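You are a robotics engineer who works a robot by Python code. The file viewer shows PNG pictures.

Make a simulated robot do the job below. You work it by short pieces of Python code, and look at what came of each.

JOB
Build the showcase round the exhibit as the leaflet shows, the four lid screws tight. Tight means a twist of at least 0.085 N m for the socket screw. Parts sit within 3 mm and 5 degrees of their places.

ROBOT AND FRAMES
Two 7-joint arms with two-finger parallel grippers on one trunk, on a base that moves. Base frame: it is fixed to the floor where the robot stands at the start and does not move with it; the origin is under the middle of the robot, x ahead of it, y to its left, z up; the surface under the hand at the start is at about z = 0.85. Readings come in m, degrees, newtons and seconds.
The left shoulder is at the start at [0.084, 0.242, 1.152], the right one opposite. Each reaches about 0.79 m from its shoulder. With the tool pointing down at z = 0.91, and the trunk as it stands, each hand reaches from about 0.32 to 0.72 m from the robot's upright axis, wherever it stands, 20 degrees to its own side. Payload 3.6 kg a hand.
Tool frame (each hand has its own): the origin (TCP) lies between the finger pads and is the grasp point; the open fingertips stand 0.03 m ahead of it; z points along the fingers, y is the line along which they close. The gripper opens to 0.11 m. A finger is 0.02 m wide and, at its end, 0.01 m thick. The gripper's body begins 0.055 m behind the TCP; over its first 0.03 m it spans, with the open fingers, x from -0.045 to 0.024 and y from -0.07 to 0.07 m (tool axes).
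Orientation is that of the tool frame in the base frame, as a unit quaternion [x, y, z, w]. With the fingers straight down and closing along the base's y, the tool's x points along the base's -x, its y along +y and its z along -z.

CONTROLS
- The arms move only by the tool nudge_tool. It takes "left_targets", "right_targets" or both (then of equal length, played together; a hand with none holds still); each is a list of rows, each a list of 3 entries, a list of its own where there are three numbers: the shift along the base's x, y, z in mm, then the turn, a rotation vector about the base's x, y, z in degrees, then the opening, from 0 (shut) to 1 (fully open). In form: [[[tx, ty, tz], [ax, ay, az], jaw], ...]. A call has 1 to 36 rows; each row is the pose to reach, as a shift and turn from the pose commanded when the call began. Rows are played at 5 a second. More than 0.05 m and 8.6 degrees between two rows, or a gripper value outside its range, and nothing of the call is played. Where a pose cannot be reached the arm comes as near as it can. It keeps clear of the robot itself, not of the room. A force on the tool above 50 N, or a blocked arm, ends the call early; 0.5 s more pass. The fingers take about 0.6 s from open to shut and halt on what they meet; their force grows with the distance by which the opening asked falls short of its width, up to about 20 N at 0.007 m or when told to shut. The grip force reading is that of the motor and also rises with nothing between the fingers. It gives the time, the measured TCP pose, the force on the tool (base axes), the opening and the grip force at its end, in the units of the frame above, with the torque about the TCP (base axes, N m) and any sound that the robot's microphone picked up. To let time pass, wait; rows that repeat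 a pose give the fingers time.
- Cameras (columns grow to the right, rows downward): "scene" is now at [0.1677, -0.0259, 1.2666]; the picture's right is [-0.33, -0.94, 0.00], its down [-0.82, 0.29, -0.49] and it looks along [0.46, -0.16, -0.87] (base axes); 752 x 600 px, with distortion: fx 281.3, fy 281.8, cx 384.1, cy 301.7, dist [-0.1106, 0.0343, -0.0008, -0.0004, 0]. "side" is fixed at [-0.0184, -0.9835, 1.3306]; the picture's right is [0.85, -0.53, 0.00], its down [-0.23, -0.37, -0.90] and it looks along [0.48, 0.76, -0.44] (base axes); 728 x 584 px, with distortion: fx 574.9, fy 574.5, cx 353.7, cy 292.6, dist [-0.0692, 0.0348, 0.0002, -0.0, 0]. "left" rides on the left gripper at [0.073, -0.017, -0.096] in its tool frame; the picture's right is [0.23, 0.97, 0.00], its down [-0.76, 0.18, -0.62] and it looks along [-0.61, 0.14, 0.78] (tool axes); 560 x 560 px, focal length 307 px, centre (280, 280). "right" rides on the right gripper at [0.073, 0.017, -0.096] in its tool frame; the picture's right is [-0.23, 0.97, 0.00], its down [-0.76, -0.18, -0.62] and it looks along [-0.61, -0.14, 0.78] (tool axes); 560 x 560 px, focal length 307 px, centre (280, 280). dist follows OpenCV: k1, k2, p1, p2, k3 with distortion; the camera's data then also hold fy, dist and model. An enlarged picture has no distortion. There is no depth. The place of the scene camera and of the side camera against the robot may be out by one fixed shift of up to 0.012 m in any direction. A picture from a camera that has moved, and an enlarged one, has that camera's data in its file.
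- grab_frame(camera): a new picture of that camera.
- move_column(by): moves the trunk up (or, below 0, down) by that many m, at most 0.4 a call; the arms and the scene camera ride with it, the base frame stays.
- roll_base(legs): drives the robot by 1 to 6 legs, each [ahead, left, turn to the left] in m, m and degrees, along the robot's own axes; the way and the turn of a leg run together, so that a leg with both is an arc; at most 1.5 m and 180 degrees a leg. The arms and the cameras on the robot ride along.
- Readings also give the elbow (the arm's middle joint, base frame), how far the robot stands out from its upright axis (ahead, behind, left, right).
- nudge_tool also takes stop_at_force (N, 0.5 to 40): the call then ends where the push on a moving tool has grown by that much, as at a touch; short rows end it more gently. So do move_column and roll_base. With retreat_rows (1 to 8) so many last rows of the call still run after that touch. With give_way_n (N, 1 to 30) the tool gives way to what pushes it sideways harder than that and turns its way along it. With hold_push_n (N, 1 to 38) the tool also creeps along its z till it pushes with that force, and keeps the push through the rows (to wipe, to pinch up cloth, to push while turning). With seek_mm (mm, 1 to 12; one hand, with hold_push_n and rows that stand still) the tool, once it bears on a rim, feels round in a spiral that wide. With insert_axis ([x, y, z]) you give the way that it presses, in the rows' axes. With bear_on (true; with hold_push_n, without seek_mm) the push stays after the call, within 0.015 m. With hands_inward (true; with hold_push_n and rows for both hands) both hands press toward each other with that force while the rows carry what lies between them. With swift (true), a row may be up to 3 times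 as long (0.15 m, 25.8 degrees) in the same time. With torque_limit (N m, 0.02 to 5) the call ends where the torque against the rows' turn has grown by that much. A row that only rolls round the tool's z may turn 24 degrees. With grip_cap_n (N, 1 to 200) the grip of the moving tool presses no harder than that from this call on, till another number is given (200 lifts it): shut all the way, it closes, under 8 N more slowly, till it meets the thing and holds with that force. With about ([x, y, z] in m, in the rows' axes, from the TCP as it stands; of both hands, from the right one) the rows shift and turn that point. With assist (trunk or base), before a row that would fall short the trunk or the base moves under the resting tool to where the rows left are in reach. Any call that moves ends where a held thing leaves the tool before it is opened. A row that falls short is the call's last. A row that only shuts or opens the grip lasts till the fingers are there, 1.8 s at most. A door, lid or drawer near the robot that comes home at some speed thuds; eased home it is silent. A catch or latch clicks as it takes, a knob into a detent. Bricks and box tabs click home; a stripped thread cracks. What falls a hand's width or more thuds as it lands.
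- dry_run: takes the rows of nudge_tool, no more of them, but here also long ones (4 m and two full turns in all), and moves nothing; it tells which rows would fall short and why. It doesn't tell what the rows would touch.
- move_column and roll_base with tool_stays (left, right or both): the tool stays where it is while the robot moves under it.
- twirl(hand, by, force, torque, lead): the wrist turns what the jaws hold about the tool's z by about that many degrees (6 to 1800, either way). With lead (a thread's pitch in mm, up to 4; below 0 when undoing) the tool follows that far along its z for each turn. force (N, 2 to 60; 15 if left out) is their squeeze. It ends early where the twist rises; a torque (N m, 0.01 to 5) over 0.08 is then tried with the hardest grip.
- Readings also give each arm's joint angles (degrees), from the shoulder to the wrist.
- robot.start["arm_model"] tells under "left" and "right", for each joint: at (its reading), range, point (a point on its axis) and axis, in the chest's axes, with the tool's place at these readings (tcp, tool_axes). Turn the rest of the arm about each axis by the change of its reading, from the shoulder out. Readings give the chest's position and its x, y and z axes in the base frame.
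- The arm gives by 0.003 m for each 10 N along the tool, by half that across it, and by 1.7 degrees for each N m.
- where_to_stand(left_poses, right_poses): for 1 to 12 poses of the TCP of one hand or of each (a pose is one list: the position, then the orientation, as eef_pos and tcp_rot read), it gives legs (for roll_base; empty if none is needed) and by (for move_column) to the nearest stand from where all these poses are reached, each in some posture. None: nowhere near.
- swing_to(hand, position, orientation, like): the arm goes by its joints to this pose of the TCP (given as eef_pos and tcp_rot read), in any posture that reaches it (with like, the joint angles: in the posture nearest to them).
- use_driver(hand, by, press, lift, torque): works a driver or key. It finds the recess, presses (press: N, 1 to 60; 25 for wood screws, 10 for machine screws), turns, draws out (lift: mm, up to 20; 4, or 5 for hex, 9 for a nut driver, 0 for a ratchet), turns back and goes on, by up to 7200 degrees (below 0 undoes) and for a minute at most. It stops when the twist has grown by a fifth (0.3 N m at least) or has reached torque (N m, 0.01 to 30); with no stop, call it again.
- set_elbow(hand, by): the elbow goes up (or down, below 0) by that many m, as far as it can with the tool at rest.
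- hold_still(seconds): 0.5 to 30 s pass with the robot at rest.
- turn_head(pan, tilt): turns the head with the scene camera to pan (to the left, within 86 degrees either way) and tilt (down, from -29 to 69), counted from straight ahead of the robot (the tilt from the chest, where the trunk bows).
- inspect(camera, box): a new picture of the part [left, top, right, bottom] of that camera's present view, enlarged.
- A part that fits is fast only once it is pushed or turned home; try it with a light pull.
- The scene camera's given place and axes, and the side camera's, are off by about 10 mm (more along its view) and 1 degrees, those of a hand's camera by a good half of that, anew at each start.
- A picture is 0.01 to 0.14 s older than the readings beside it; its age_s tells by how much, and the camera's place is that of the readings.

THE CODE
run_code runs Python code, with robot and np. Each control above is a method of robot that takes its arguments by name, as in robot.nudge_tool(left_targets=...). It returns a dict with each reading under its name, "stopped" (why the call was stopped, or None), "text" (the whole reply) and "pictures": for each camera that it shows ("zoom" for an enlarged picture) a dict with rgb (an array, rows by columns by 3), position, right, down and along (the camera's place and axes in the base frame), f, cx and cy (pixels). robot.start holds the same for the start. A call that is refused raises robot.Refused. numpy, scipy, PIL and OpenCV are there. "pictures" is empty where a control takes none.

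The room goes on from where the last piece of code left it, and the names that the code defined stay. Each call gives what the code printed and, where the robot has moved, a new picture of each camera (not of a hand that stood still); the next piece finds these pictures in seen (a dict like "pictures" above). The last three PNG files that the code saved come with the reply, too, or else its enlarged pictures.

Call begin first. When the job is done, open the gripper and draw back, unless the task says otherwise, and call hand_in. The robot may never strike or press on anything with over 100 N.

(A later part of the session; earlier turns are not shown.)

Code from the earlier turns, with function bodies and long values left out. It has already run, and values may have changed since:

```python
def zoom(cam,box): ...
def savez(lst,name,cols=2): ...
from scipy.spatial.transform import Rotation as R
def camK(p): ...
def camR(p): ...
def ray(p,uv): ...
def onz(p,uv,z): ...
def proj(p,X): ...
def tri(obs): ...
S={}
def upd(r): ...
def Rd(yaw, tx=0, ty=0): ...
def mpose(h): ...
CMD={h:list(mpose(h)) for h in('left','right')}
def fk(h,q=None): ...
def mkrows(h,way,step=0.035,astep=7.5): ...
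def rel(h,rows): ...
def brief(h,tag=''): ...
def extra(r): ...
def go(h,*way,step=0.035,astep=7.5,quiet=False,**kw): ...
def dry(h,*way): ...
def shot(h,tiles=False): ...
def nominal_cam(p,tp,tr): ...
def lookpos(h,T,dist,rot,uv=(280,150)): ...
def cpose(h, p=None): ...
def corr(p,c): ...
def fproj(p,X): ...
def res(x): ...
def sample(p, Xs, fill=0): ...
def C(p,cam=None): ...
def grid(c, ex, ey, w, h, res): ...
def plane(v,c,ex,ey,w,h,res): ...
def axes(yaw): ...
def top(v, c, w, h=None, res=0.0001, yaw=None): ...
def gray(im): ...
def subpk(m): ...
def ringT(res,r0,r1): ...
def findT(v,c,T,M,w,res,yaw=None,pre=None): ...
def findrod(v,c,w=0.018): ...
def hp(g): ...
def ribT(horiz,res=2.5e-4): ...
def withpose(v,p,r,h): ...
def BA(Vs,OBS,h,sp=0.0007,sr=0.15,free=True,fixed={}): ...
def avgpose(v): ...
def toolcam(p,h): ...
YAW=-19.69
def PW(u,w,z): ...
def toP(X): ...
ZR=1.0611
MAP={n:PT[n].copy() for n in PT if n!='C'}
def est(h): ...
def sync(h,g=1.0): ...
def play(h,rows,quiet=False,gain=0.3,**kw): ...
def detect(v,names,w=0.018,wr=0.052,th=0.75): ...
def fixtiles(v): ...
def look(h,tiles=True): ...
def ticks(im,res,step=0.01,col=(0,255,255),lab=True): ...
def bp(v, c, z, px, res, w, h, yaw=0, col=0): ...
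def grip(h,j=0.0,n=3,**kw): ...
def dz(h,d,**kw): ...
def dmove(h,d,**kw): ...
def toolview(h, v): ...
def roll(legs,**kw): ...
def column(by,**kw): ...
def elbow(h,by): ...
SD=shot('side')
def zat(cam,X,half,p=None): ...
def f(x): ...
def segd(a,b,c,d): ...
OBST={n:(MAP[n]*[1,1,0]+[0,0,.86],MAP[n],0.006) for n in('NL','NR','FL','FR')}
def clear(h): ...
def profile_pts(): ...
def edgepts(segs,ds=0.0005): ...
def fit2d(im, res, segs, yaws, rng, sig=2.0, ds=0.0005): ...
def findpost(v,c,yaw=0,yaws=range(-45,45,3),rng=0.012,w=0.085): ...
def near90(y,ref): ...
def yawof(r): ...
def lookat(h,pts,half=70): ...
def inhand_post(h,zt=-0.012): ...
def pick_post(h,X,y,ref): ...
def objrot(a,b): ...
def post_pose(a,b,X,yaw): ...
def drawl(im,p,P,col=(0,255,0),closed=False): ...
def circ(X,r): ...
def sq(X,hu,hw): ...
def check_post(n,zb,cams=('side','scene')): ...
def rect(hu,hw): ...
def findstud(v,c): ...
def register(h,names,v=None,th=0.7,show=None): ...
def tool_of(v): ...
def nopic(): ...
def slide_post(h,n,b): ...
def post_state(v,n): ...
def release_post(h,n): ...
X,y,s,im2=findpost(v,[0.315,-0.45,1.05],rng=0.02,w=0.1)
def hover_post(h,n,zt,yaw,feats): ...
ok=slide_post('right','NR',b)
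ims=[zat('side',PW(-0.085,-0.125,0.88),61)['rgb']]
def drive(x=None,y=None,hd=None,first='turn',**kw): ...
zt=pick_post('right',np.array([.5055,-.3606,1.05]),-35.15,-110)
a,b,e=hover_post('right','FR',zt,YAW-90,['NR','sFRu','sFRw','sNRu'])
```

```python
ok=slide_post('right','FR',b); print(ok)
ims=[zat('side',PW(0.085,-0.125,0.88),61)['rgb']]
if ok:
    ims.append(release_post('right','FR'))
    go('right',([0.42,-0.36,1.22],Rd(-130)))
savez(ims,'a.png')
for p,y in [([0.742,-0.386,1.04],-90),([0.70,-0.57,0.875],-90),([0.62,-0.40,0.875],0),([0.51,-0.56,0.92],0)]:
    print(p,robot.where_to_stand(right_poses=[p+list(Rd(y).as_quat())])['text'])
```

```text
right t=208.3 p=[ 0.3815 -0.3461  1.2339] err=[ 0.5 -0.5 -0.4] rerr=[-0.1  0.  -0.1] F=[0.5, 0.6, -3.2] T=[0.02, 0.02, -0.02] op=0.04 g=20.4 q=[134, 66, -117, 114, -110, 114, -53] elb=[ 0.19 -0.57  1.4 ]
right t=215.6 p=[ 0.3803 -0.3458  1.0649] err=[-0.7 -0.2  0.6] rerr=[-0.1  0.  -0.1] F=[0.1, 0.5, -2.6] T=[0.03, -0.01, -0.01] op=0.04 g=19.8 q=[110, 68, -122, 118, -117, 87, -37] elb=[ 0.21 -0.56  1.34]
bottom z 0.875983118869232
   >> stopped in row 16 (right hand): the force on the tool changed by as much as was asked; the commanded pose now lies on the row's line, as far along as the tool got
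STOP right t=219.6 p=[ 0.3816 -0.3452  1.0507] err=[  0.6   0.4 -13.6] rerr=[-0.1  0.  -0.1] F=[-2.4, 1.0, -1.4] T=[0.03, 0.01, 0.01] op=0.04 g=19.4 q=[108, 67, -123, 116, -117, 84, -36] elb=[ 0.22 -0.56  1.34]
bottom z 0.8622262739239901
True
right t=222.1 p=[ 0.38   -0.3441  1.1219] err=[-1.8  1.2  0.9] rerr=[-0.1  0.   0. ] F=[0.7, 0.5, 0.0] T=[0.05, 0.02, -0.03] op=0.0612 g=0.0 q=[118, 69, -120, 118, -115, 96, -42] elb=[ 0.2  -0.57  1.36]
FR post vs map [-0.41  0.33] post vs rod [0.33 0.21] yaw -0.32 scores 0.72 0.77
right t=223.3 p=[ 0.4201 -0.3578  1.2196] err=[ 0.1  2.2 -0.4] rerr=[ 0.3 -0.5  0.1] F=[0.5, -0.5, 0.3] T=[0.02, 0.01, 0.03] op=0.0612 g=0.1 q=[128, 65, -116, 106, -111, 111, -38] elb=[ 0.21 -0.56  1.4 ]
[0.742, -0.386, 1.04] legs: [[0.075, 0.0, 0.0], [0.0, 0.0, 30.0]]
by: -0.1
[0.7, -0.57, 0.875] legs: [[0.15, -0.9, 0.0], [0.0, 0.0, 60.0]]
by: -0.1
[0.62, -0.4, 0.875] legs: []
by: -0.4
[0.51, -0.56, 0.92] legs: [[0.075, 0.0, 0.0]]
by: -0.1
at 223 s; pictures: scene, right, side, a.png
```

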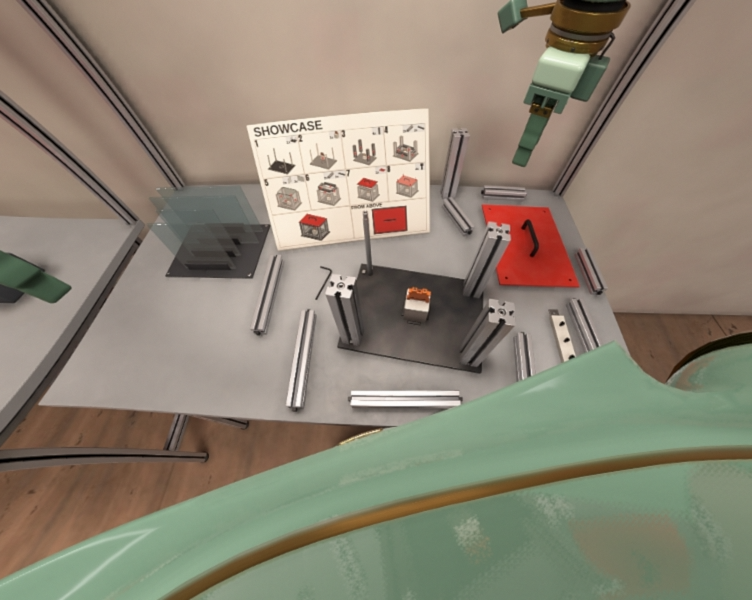

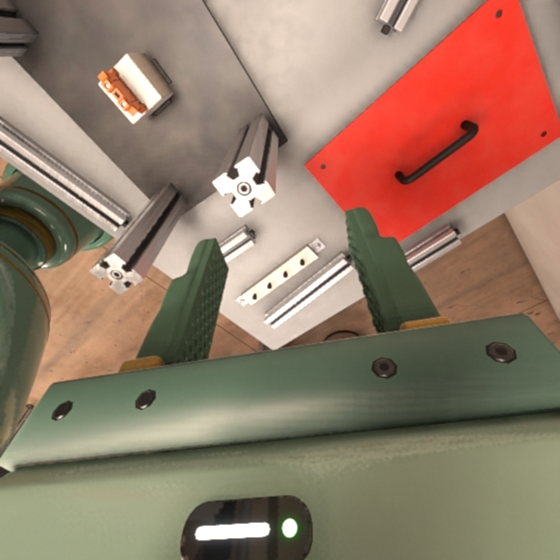

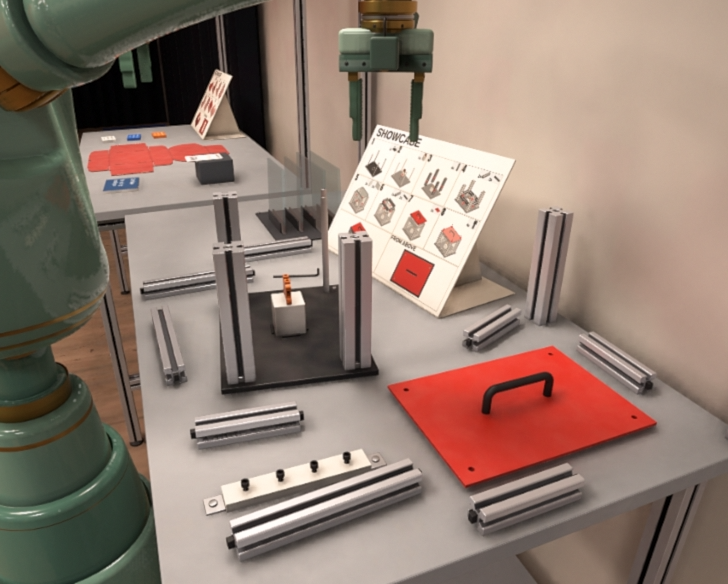

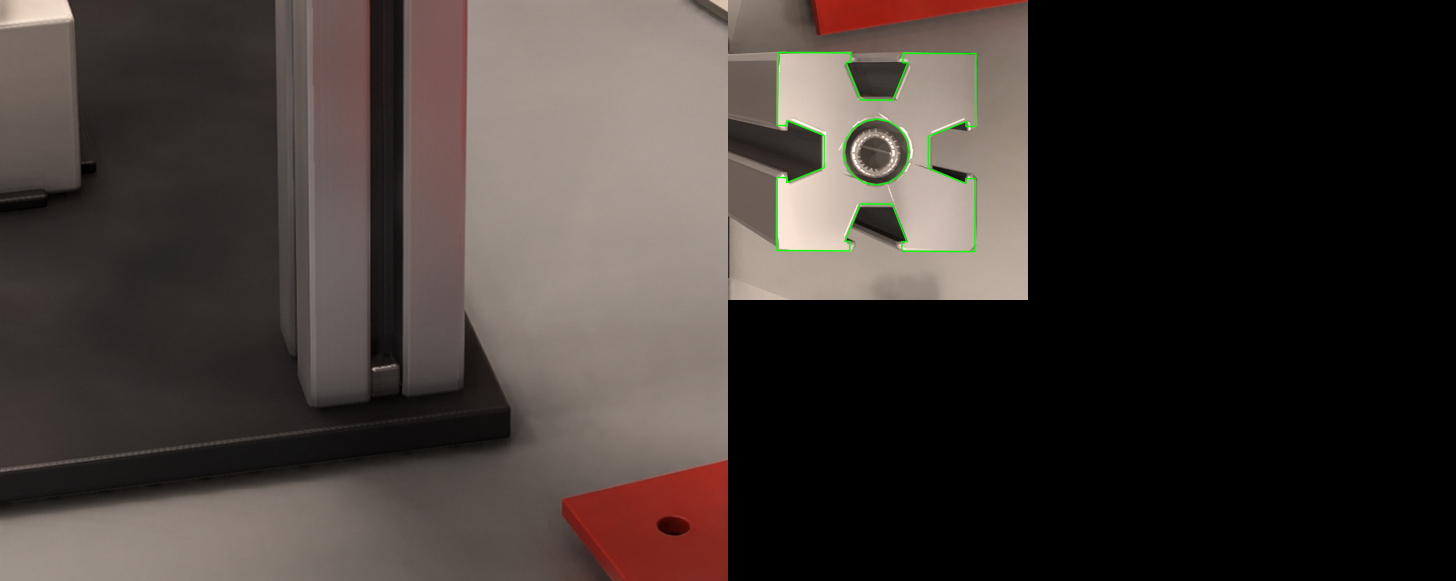

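```python
go('right',([0.40,-0.45,1.22],Rd(-70)))
drive(-0.04,-0.26,50,first='move')
go('right',([0.62,-0.38,1.2],Rd(-20)))
v=lookat('right',[[0.742,-0.386,1.05]]); X,y,s,im2=findpost(v,[0.742,-0.386,1.05],rng=0.02,w=0.1); print(X,y,s)
v4=look('right')
savez([im2,ticks(top(v4,[0.72,-0.45,0.85],0.5,0.4,res=5e-4,yaw=-10.5)[0],5e-4,0.05)],'a.png')
```

```text
right t=225.2 p=[ 0.3988 -0.4507  1.2192] err=[-1.2 -0.7 -0.8] rerr=[0.3 0.1 0.4] F=[-0.2, 0.5, 0.1] T=[0.01, 0.0, 0.02] op=0.0612 g=0.1 q=[138, 78, -125, 105, -119, 119, -115] elb=[ 0.16 -0.6   1.37]
base [-0.0421, -0.2593, 50.1] stopped None chest [-0.0288, -0.2447, 1.3196]
right t=230.9 p=[ 0.6178 -0.3784  1.1999] err=[-2.2  1.6 -0.1] rerr=[ 0.2  0.1 -0. ] F=[0.2, 0.2, 0.1] T=[-0.01, -0.02, 0.03] op=0.0612 g=0.0 q=[142, 93, -123, 93, -141, 134, -159] elb=[ 0.42 -0.58  1.31]
[ 0.7415 -0.3886  1.05  ] -4.719629947236495 0.4697619428215526
at 231 s; pictures: scene, right, left, side, a.png
```

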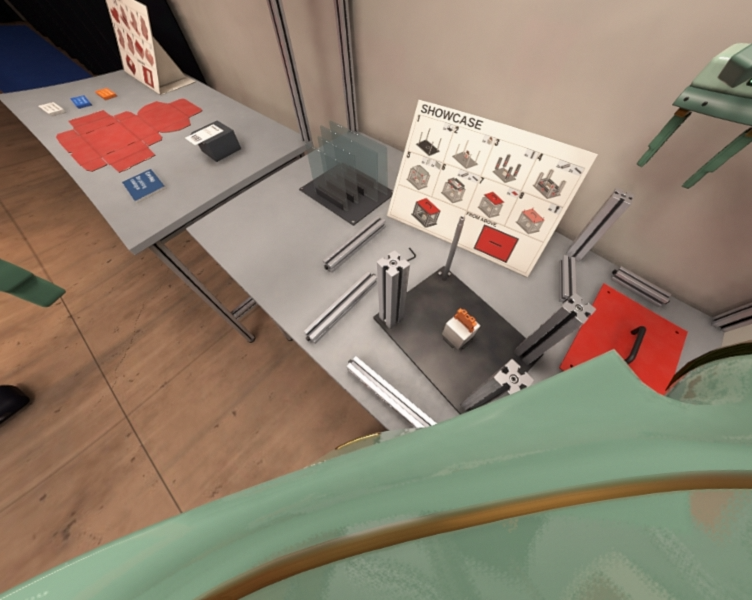

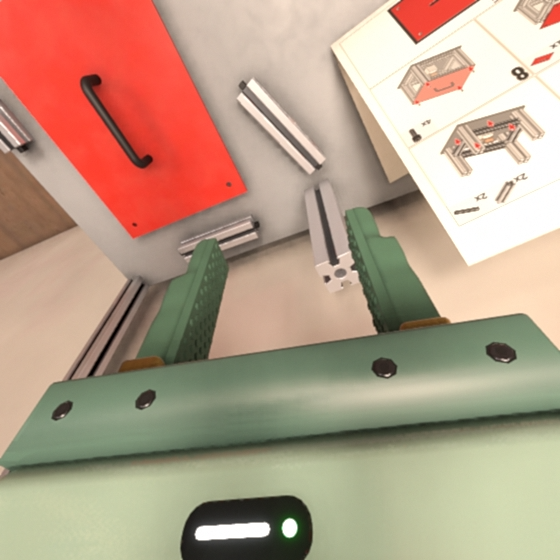

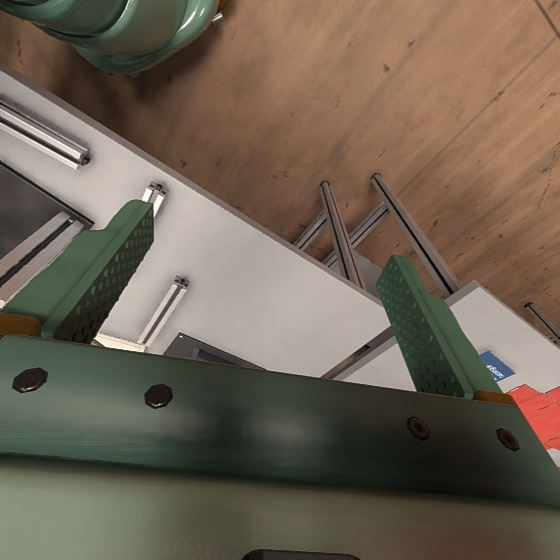

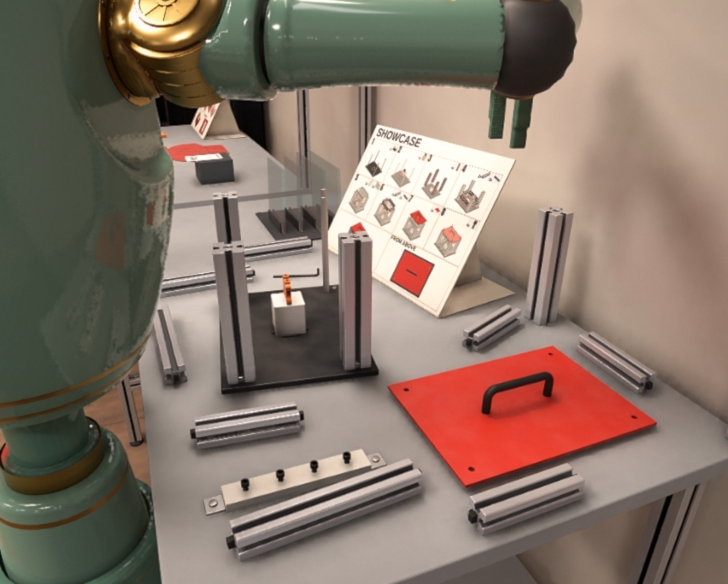

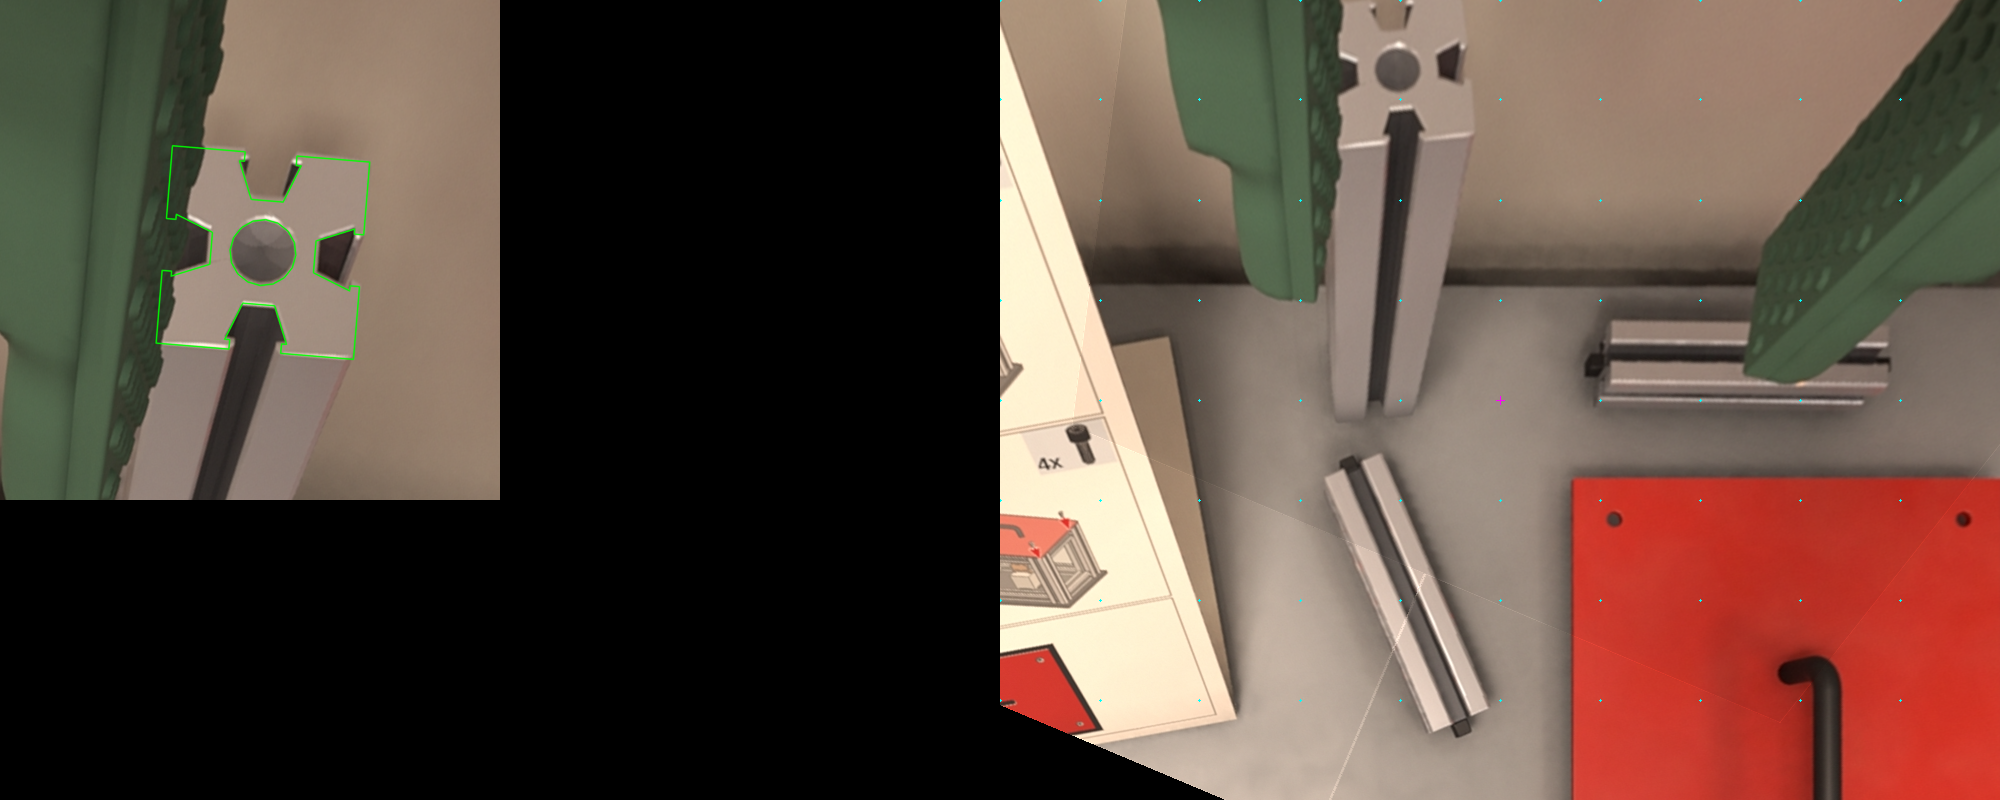

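```python
print(tri([(C(v4),(469,265)),(C(SD),(516,158))]), tri([(C(v4),(331,45)),(C(SD),(439,318))]))
P4=X.copy(); Y4=y
tr=Rd(Y4,0,-15); print(tr.apply([0,0,1]))
dry('right',([0.70,-0.39,1.16],tr),(P4+[0,0,-0.012]-tr.apply([0,0,0.07]),tr),(P4+[0,0,-0.012],tr),(P4+[0,0,0.01],tr),([0.66,-0.40,1.08],tr),([0.62,-0.40,1.29],tr),([0.465,-0.11,1.29],Rd(YAW,0,-15)),([0.465,-0.11,1.05],Rd(YAW,0,-15)))
nopic()
```

```text
(array([ 0.7369, -0.2936,  1.1174]), [np.float64(1.2), np.float64(1.2)]) (array([ 0.5882, -0.2919,  0.8519]), [np.float64(1.9), np.float64(1.9)])
[ 0.2579 -0.0213 -0.9659]
every row is in reach
at 231 s; pictures: scene, side, n.png
```

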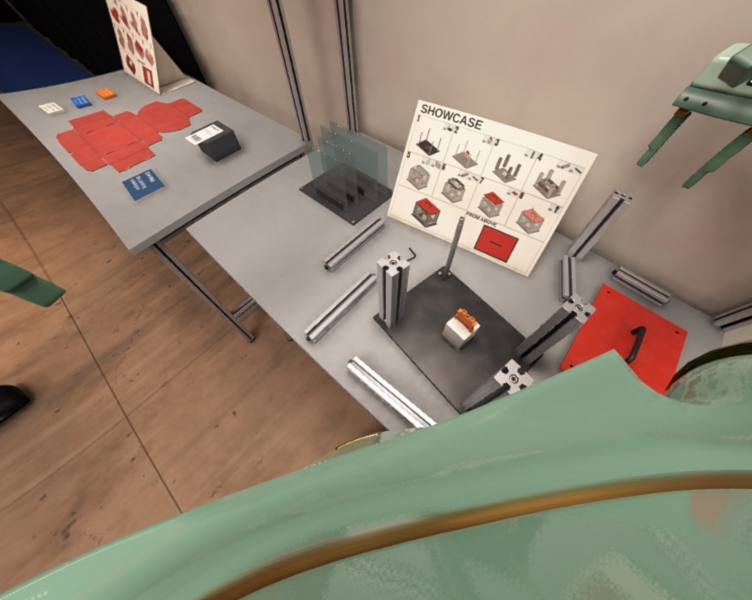

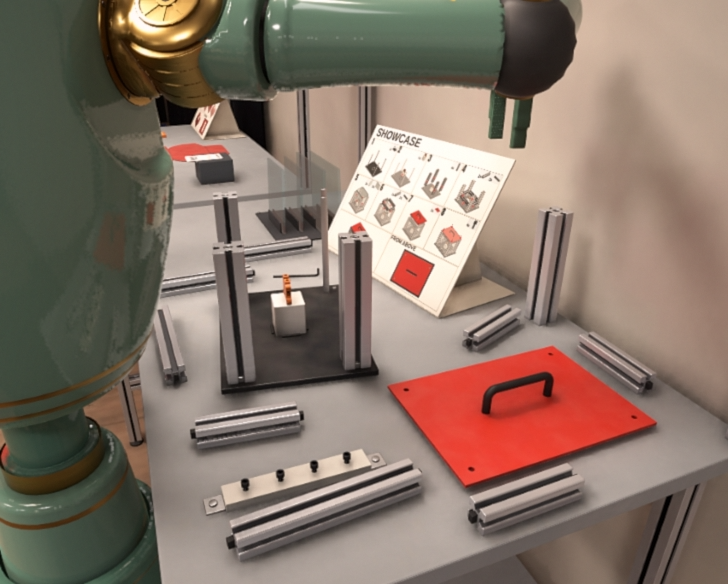

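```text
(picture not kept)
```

```python
LN={'left':R.identity(),'right':R.identity()}
def toolview(h,v): return fixtiles(withpose(dict(v),np.zeros(3),LN[h],h))
LN['right']=R.from_rotvec([0,-15,0],degrees=True)
tr=Rd(Y4)*LN['right']
go('right',([0.70,-0.39,1.15],tr,0.6),(P4+[-0.012,0,0.055],tr),step=0.02,stop_at_force=4)
v=lookat('right',[P4]); X,y,s,im=findpost(v,P4,Y4,[-2,0,2],0.004,0.06); print(X,y,s)
savez([im,zat('side',P4+[0,0,0.03],90)],'a.png')
```

```text
right t=237.4 p=[ 0.7287 -0.3875  1.1051] err=[-0.8  1.1  0.1] rerr=[-0.2 -0.1 -0.2] F=[0.6, -0.4, 0.3] T=[0.01, -0.01, 0.0] op=0.066 g=0.1 q=[126, 84, -132, 75, -120, 85, -158] elb=[ 0.44 -0.54  1.33]
[ 0.7401 -0.3891  1.05  ] -4.700523225788505 0.46072616605655936
at 237 s; pictures: scene, right, side, a.png
```

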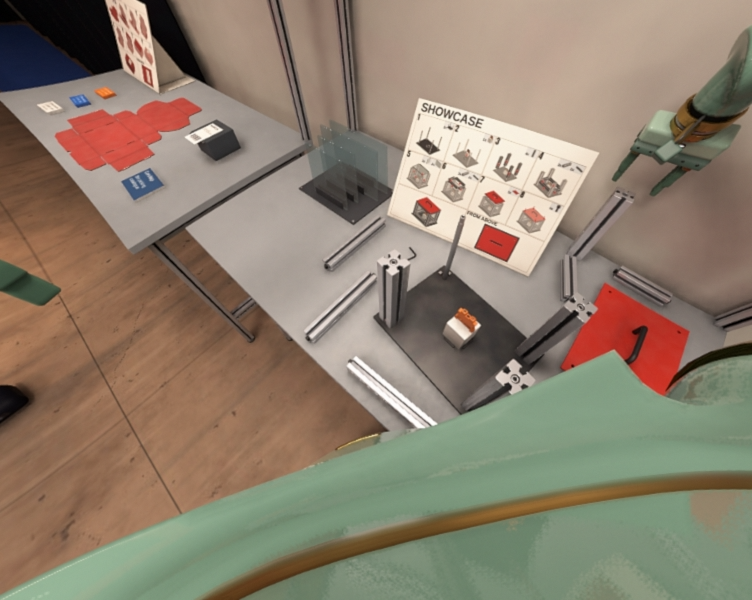

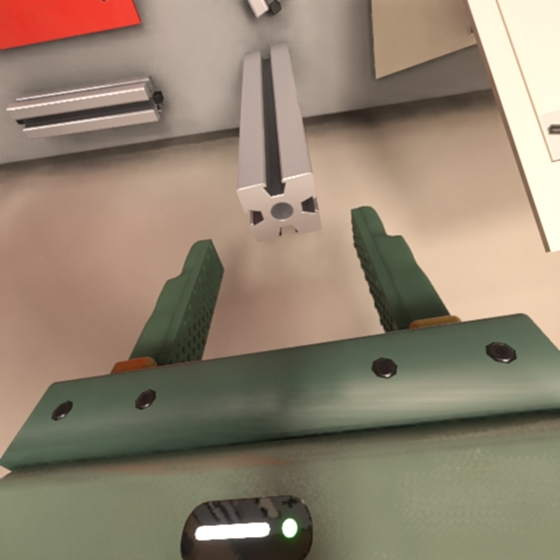

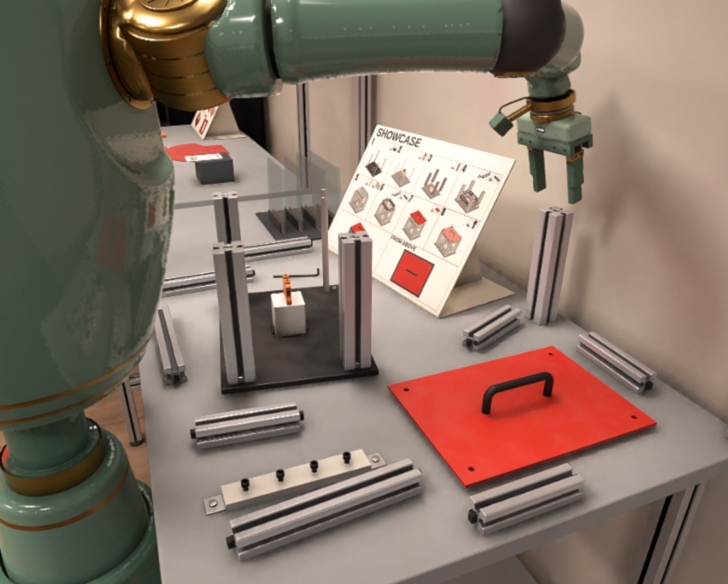

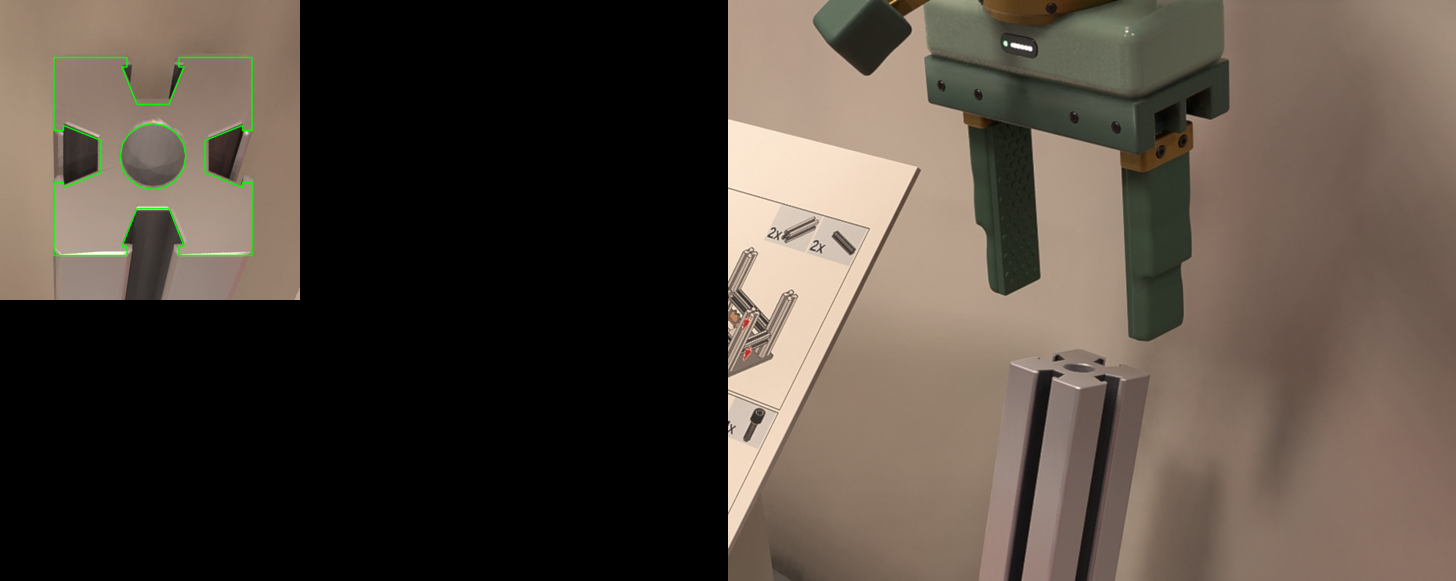

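```python
P4=(P4+2*X)/3; h='right'
r=go(h,(P4+[-0.002,0,0.03],tr),(P4+[-0.002,0,-0.012],tr),step=0.01,stop_at_force=3)
if not r['bad']:
    grip(h); zt=est(h)[0][2]-1.05; print(zt)
    dz(h,0.015,step=0.005); dmove(h,[-0.012,-0.005,0.04],step=0.01)
    go(h,([0.66,-0.41,1.2],),([0.62,-0.41,1.29],),step=0.02)
    a,b,ims=inhand_post(h,zt); savez(ims,'a.png')
```

```text
right t=240.5 p=[ 0.7373 -0.388   1.0362] err=[-1.3  0.9 -1.8] rerr=[-0.2 -0.1 -0.3] F=[0.1, 0.4, -0.2] T=[0.02, -0.01, -0.02] op=0.066 g=0.1 q=[113, 80, -132, 70, -109, 69, -152] elb=[ 0.45 -0.52  1.31]
right t=241.5 p=[ 0.7376 -0.3879  1.0367] err=[-0.7  0.8 -0.8] rerr=[-0.   0.1  0.1] F=[0.5, -0.8, 0.2] T=[-0.01, -0.02, -0.04] op=0.0402 g=19.9 q=[113, 80, -132, 70, -109, 69, -153] elb=[ 0.45 -0.52  1.31]
-0.012618407294593181
right t=242.6 p=[ 0.7375 -0.3887  1.0525] err=[-0.8 -0.   0. ] rerr=[-0.   0.1  0.1] F=[0.3, -0.3, -2.8] T=[-0.04, 0.04, 0.01] op=0.0402 g=20.3 q=[115, 82, -130, 71, -113, 74, -155] elb=[ 0.45 -0.53  1.31]
right t=243.9 p=[ 0.7255 -0.3947  1.0925] err=[-0.8 -0.9  0. ] rerr=[0.  0.1 0. ] F=[0.4, -0.4, -2.9] T=[-0.04, 0.01, -0.02] op=0.0402 g=20.3 q=[122, 86, -127, 77, -122, 86, -158] elb=[ 0.44 -0.55  1.31]
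right t=246.7 p=[ 0.6198 -0.4088  1.2891] err=[-0.2  1.2 -0.9] rerr=[0. 0. 0.] F=[0.6, 0.1, -3.1] T=[0.01, 0.02, -0.01] op=0.0402 g=19.7 q=[56, 102, -30, 100, -139, 131, -173] elb=[ 0.39 -0.6   1.36]
in hand: top x,y -3.85 -0.18 turn 0.01 | bottom x,y -3.4 -0.09 -0.0
at 247 s; pictures: scene, right, side, a.png
```

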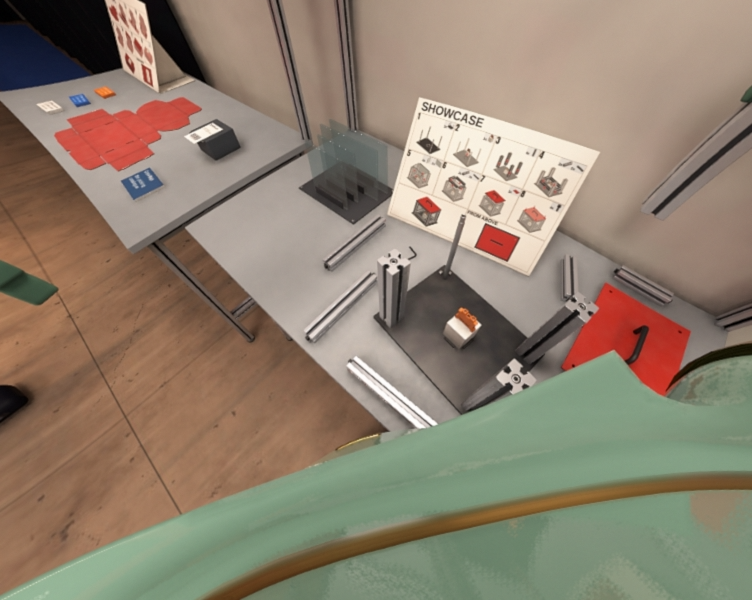

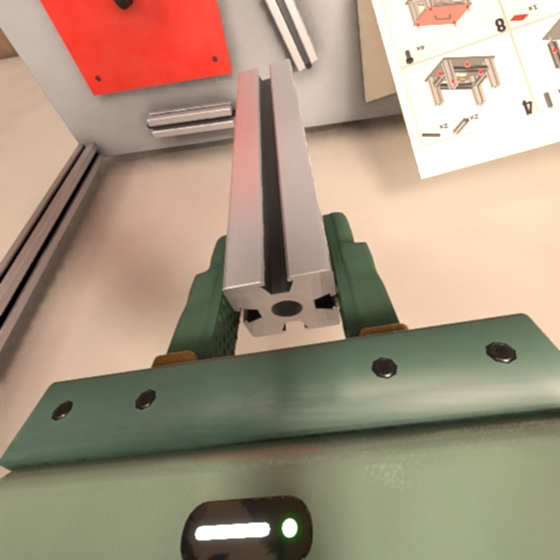

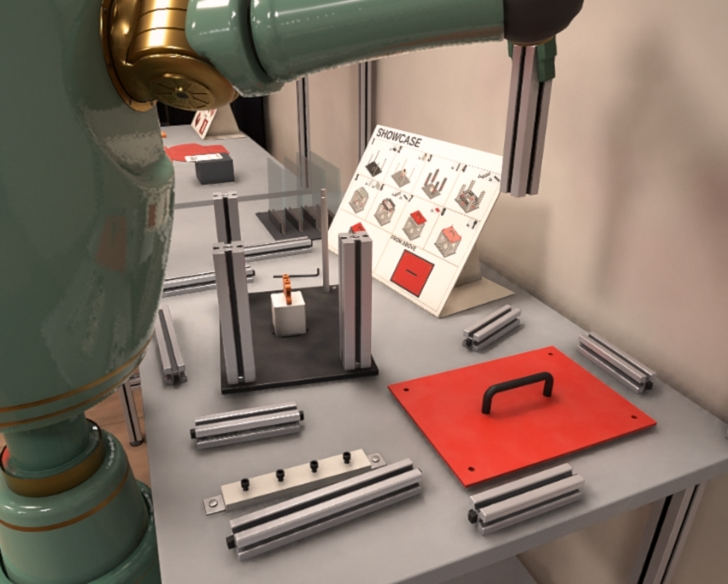

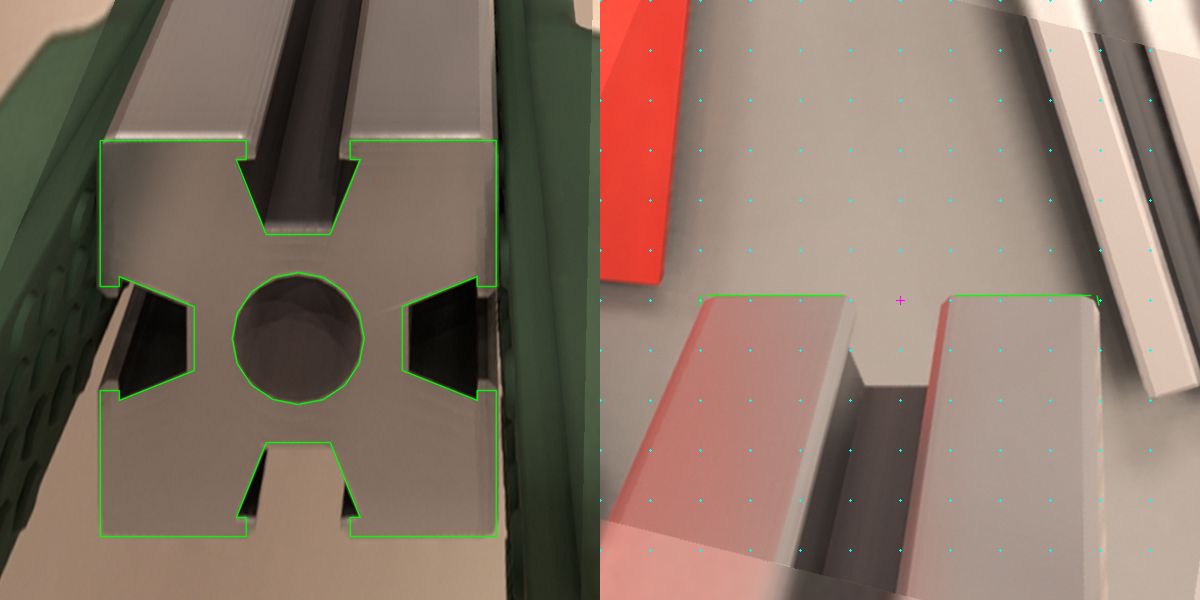

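```python
def post_pose(a,b,X,yaw,h='right'):
    tv=Rd(yaw)*objrot(a,b).inv(); return np.array(X)-tv.apply(b),tv*LN[h]
go(h,([0.55,-0.32,1.29],Rd(-60)*LN[h]),step=0.025)
go(h,post_pose(a,b,MAP['FL']+[0,0,0.035],YAW-90),step=0.025)
go(h,post_pose(a,b,MAP['FL']+[0,0,0.012],YAW-90),step=0.01); dz(h,0,quiet=True)
a,b,ims=inhand_post(h,zt)
v=register(h,['FR','NR','sFLu','sFLw']); p,r=tool_of(v); r=r*LN[h].inv(); e=toP(p+r.apply(b))-toP(MAP['FL'])
print('top',((toP(p+r.apply(a))-toP(MAP['FL']))*1000).round(2),'bottom',(e*1000).round(2),'yaw',yawof(r)-YAW+90)
savez(check_post('FL',ZR+e[2])+ims,'a.png'); clear(h)
```

```text
right t=248.8 p=[ 0.5513 -0.3185  1.2899] err=[ 1.3  1.5 -0.1] rerr=[ 0.1 -0.1  0.2] F=[0.9, 0.2, -3.1] T=[0.0, -0.02, 0.04] op=0.0402 g=20.0 q=[-3, 110, 22, 107, -130, 138, -102] elb=[ 0.42 -0.54  1.42]
right t=251.3 p=[ 0.4663 -0.1065  1.2832] err=[-0.2  0.3 -0.3] rerr=[-0.3 -0.1 -0.1] F=[0.6, -0.7, -2.8] T=[0.01, 0.04, 0.01] op=0.0402 g=19.8 q=[-48, 139, 60, 86, -105, 131, -30] elb=[ 0.45 -0.35  1.46]
right t=252.4 p=[ 0.4664 -0.1048  1.2606] err=[-0.1  2.   0.1] rerr=[-0.4 -0.1 -0.1] F=[0.3, 0.3, -2.9] T=[0.02, 0.01, 0.0] op=0.0402 g=20.0 q=[-52, 137, 63, 88, -107, 129, -27] elb=[ 0.45 -0.35  1.44]
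in hand: top x,y -3.95 -0.27 turn -0.1 | bottom x,y -3.4 0.31 0.0
reg ['sFLu'] [-0.   -0.01] shift [-0.1 -0.2 -0.1] [ 0.04 -0.01 -0.01]
top [ -0.11   1.02 211.63] bottom [ 1.08  0.33 11.63] yaw -0.054905219254564486
arm clearance mm {'NL': 300, 'NR': 184, 'FL': 281, 'FR': 227}
at 253 s; pictures: scene, right, side, a.png
```

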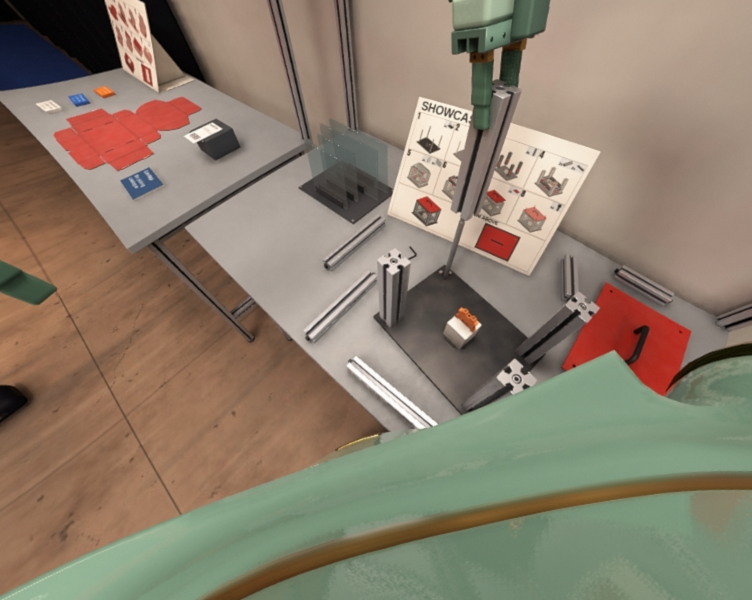

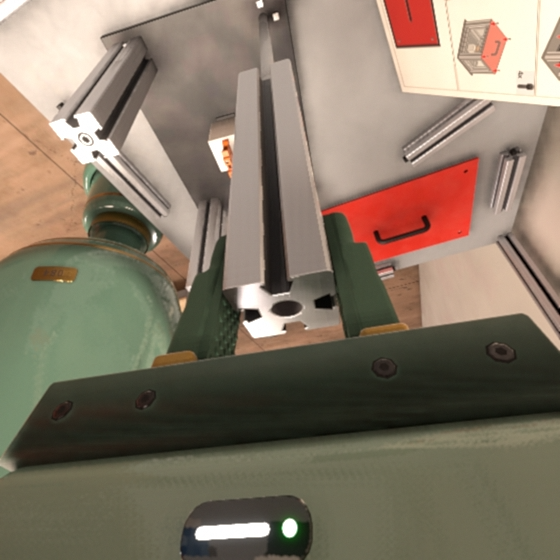

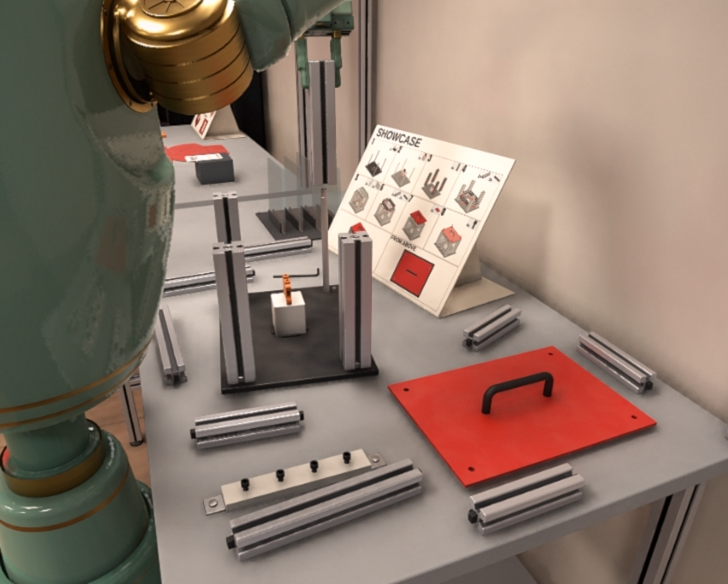

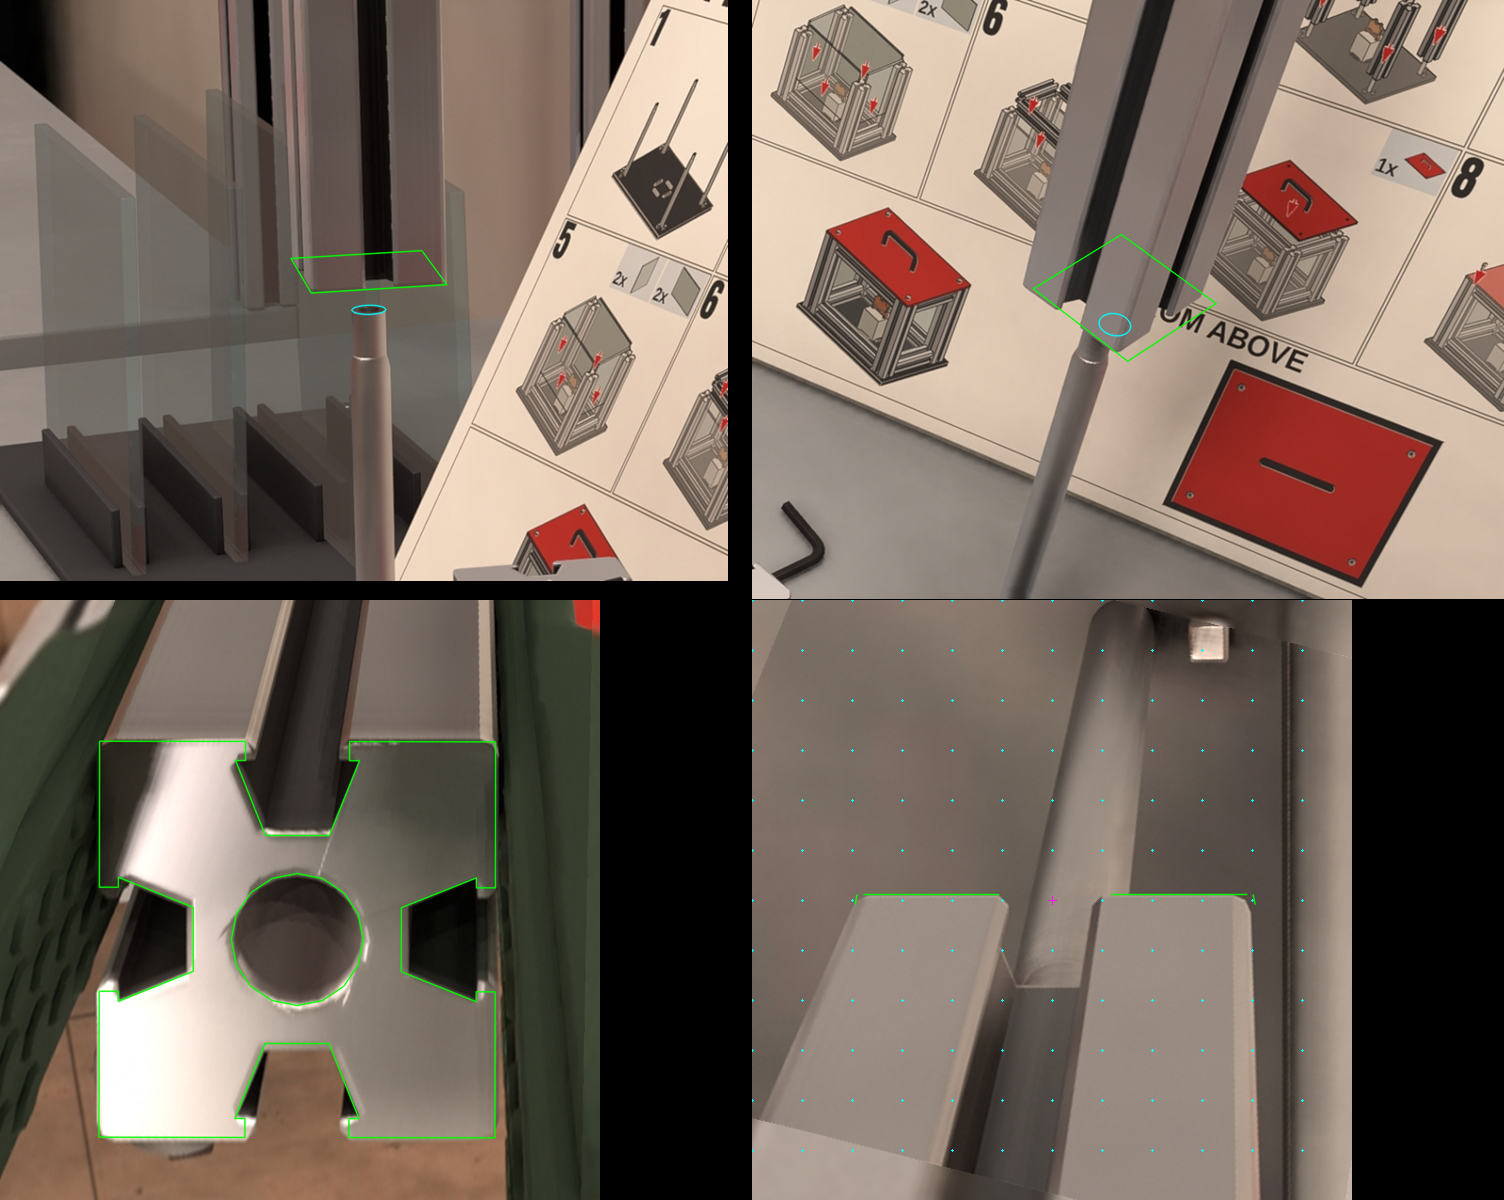

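```python
r=dry(h,(CMD[h][0]+[0,0,-0.07],),(CMD[h][0]+[0,0,-0.14],),(CMD[h][0]+[0,0,-0.215],))
if 'every row' in r['text']:
    ok=slide_post(h,'FL',b); print(ok); clear(h)
savez([zat('side',PW(0.085,0.125,0.88),61),zat('scene',PW(0.085,0.125,0.88),62)],'a.png')
```

```text
every row is in reach
right t=256.2 p=[ 0.4657 -0.1063  1.2322] err=[-1.   0.1 -0.2] rerr=[-0.2 -0.1 -0.1] F=[-0.3, 0.2, -2.3] T=[0.07, -0.04, -0.02] op=0.0402 g=19.6 q=[-55, 136, 63, 91, -106, 125, -23] elb=[ 0.46 -0.35  1.42]
right t=263.5 p=[ 0.4655 -0.1073  1.0623] err=[-1.2 -0.9 -0.2] rerr=[ 0.2  0.3 -0.1] F=[-0.5, -0.2, -2.4] T=[0.01, -0.02, 0.04] op=0.0402 g=20.3 q=[-66, 139, 48, 94, -95, 90, -6] elb=[ 0.47 -0.32  1.38]
bottom z 0.8743531853646622
   >> stopped in row 16 (right hand): the force on the tool changed by as much as was asked; the commanded pose now lies on the row's line, as far along as the tool got
STOP right t=267.4 p=[ 0.4669 -0.1074  1.0501] err=[  0.2  -1.  -12.4] rerr=[ 0.2  0.1 -0.1] F=[0.1, -0.6, -1.6] T=[-0.03, -0.04, -0.03] op=0.0402 g=20.2 q=[-67, 141, 45, 92, -92, 85, -5] elb=[ 0.47 -0.31  1.38]
bottom z 0.8620303623468564
True
arm clearance mm {'NL': 138, 'NR': 188, 'FL': 75, 'FR': 205}
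at 267 s; pictures: scene, right, side, a.png
```

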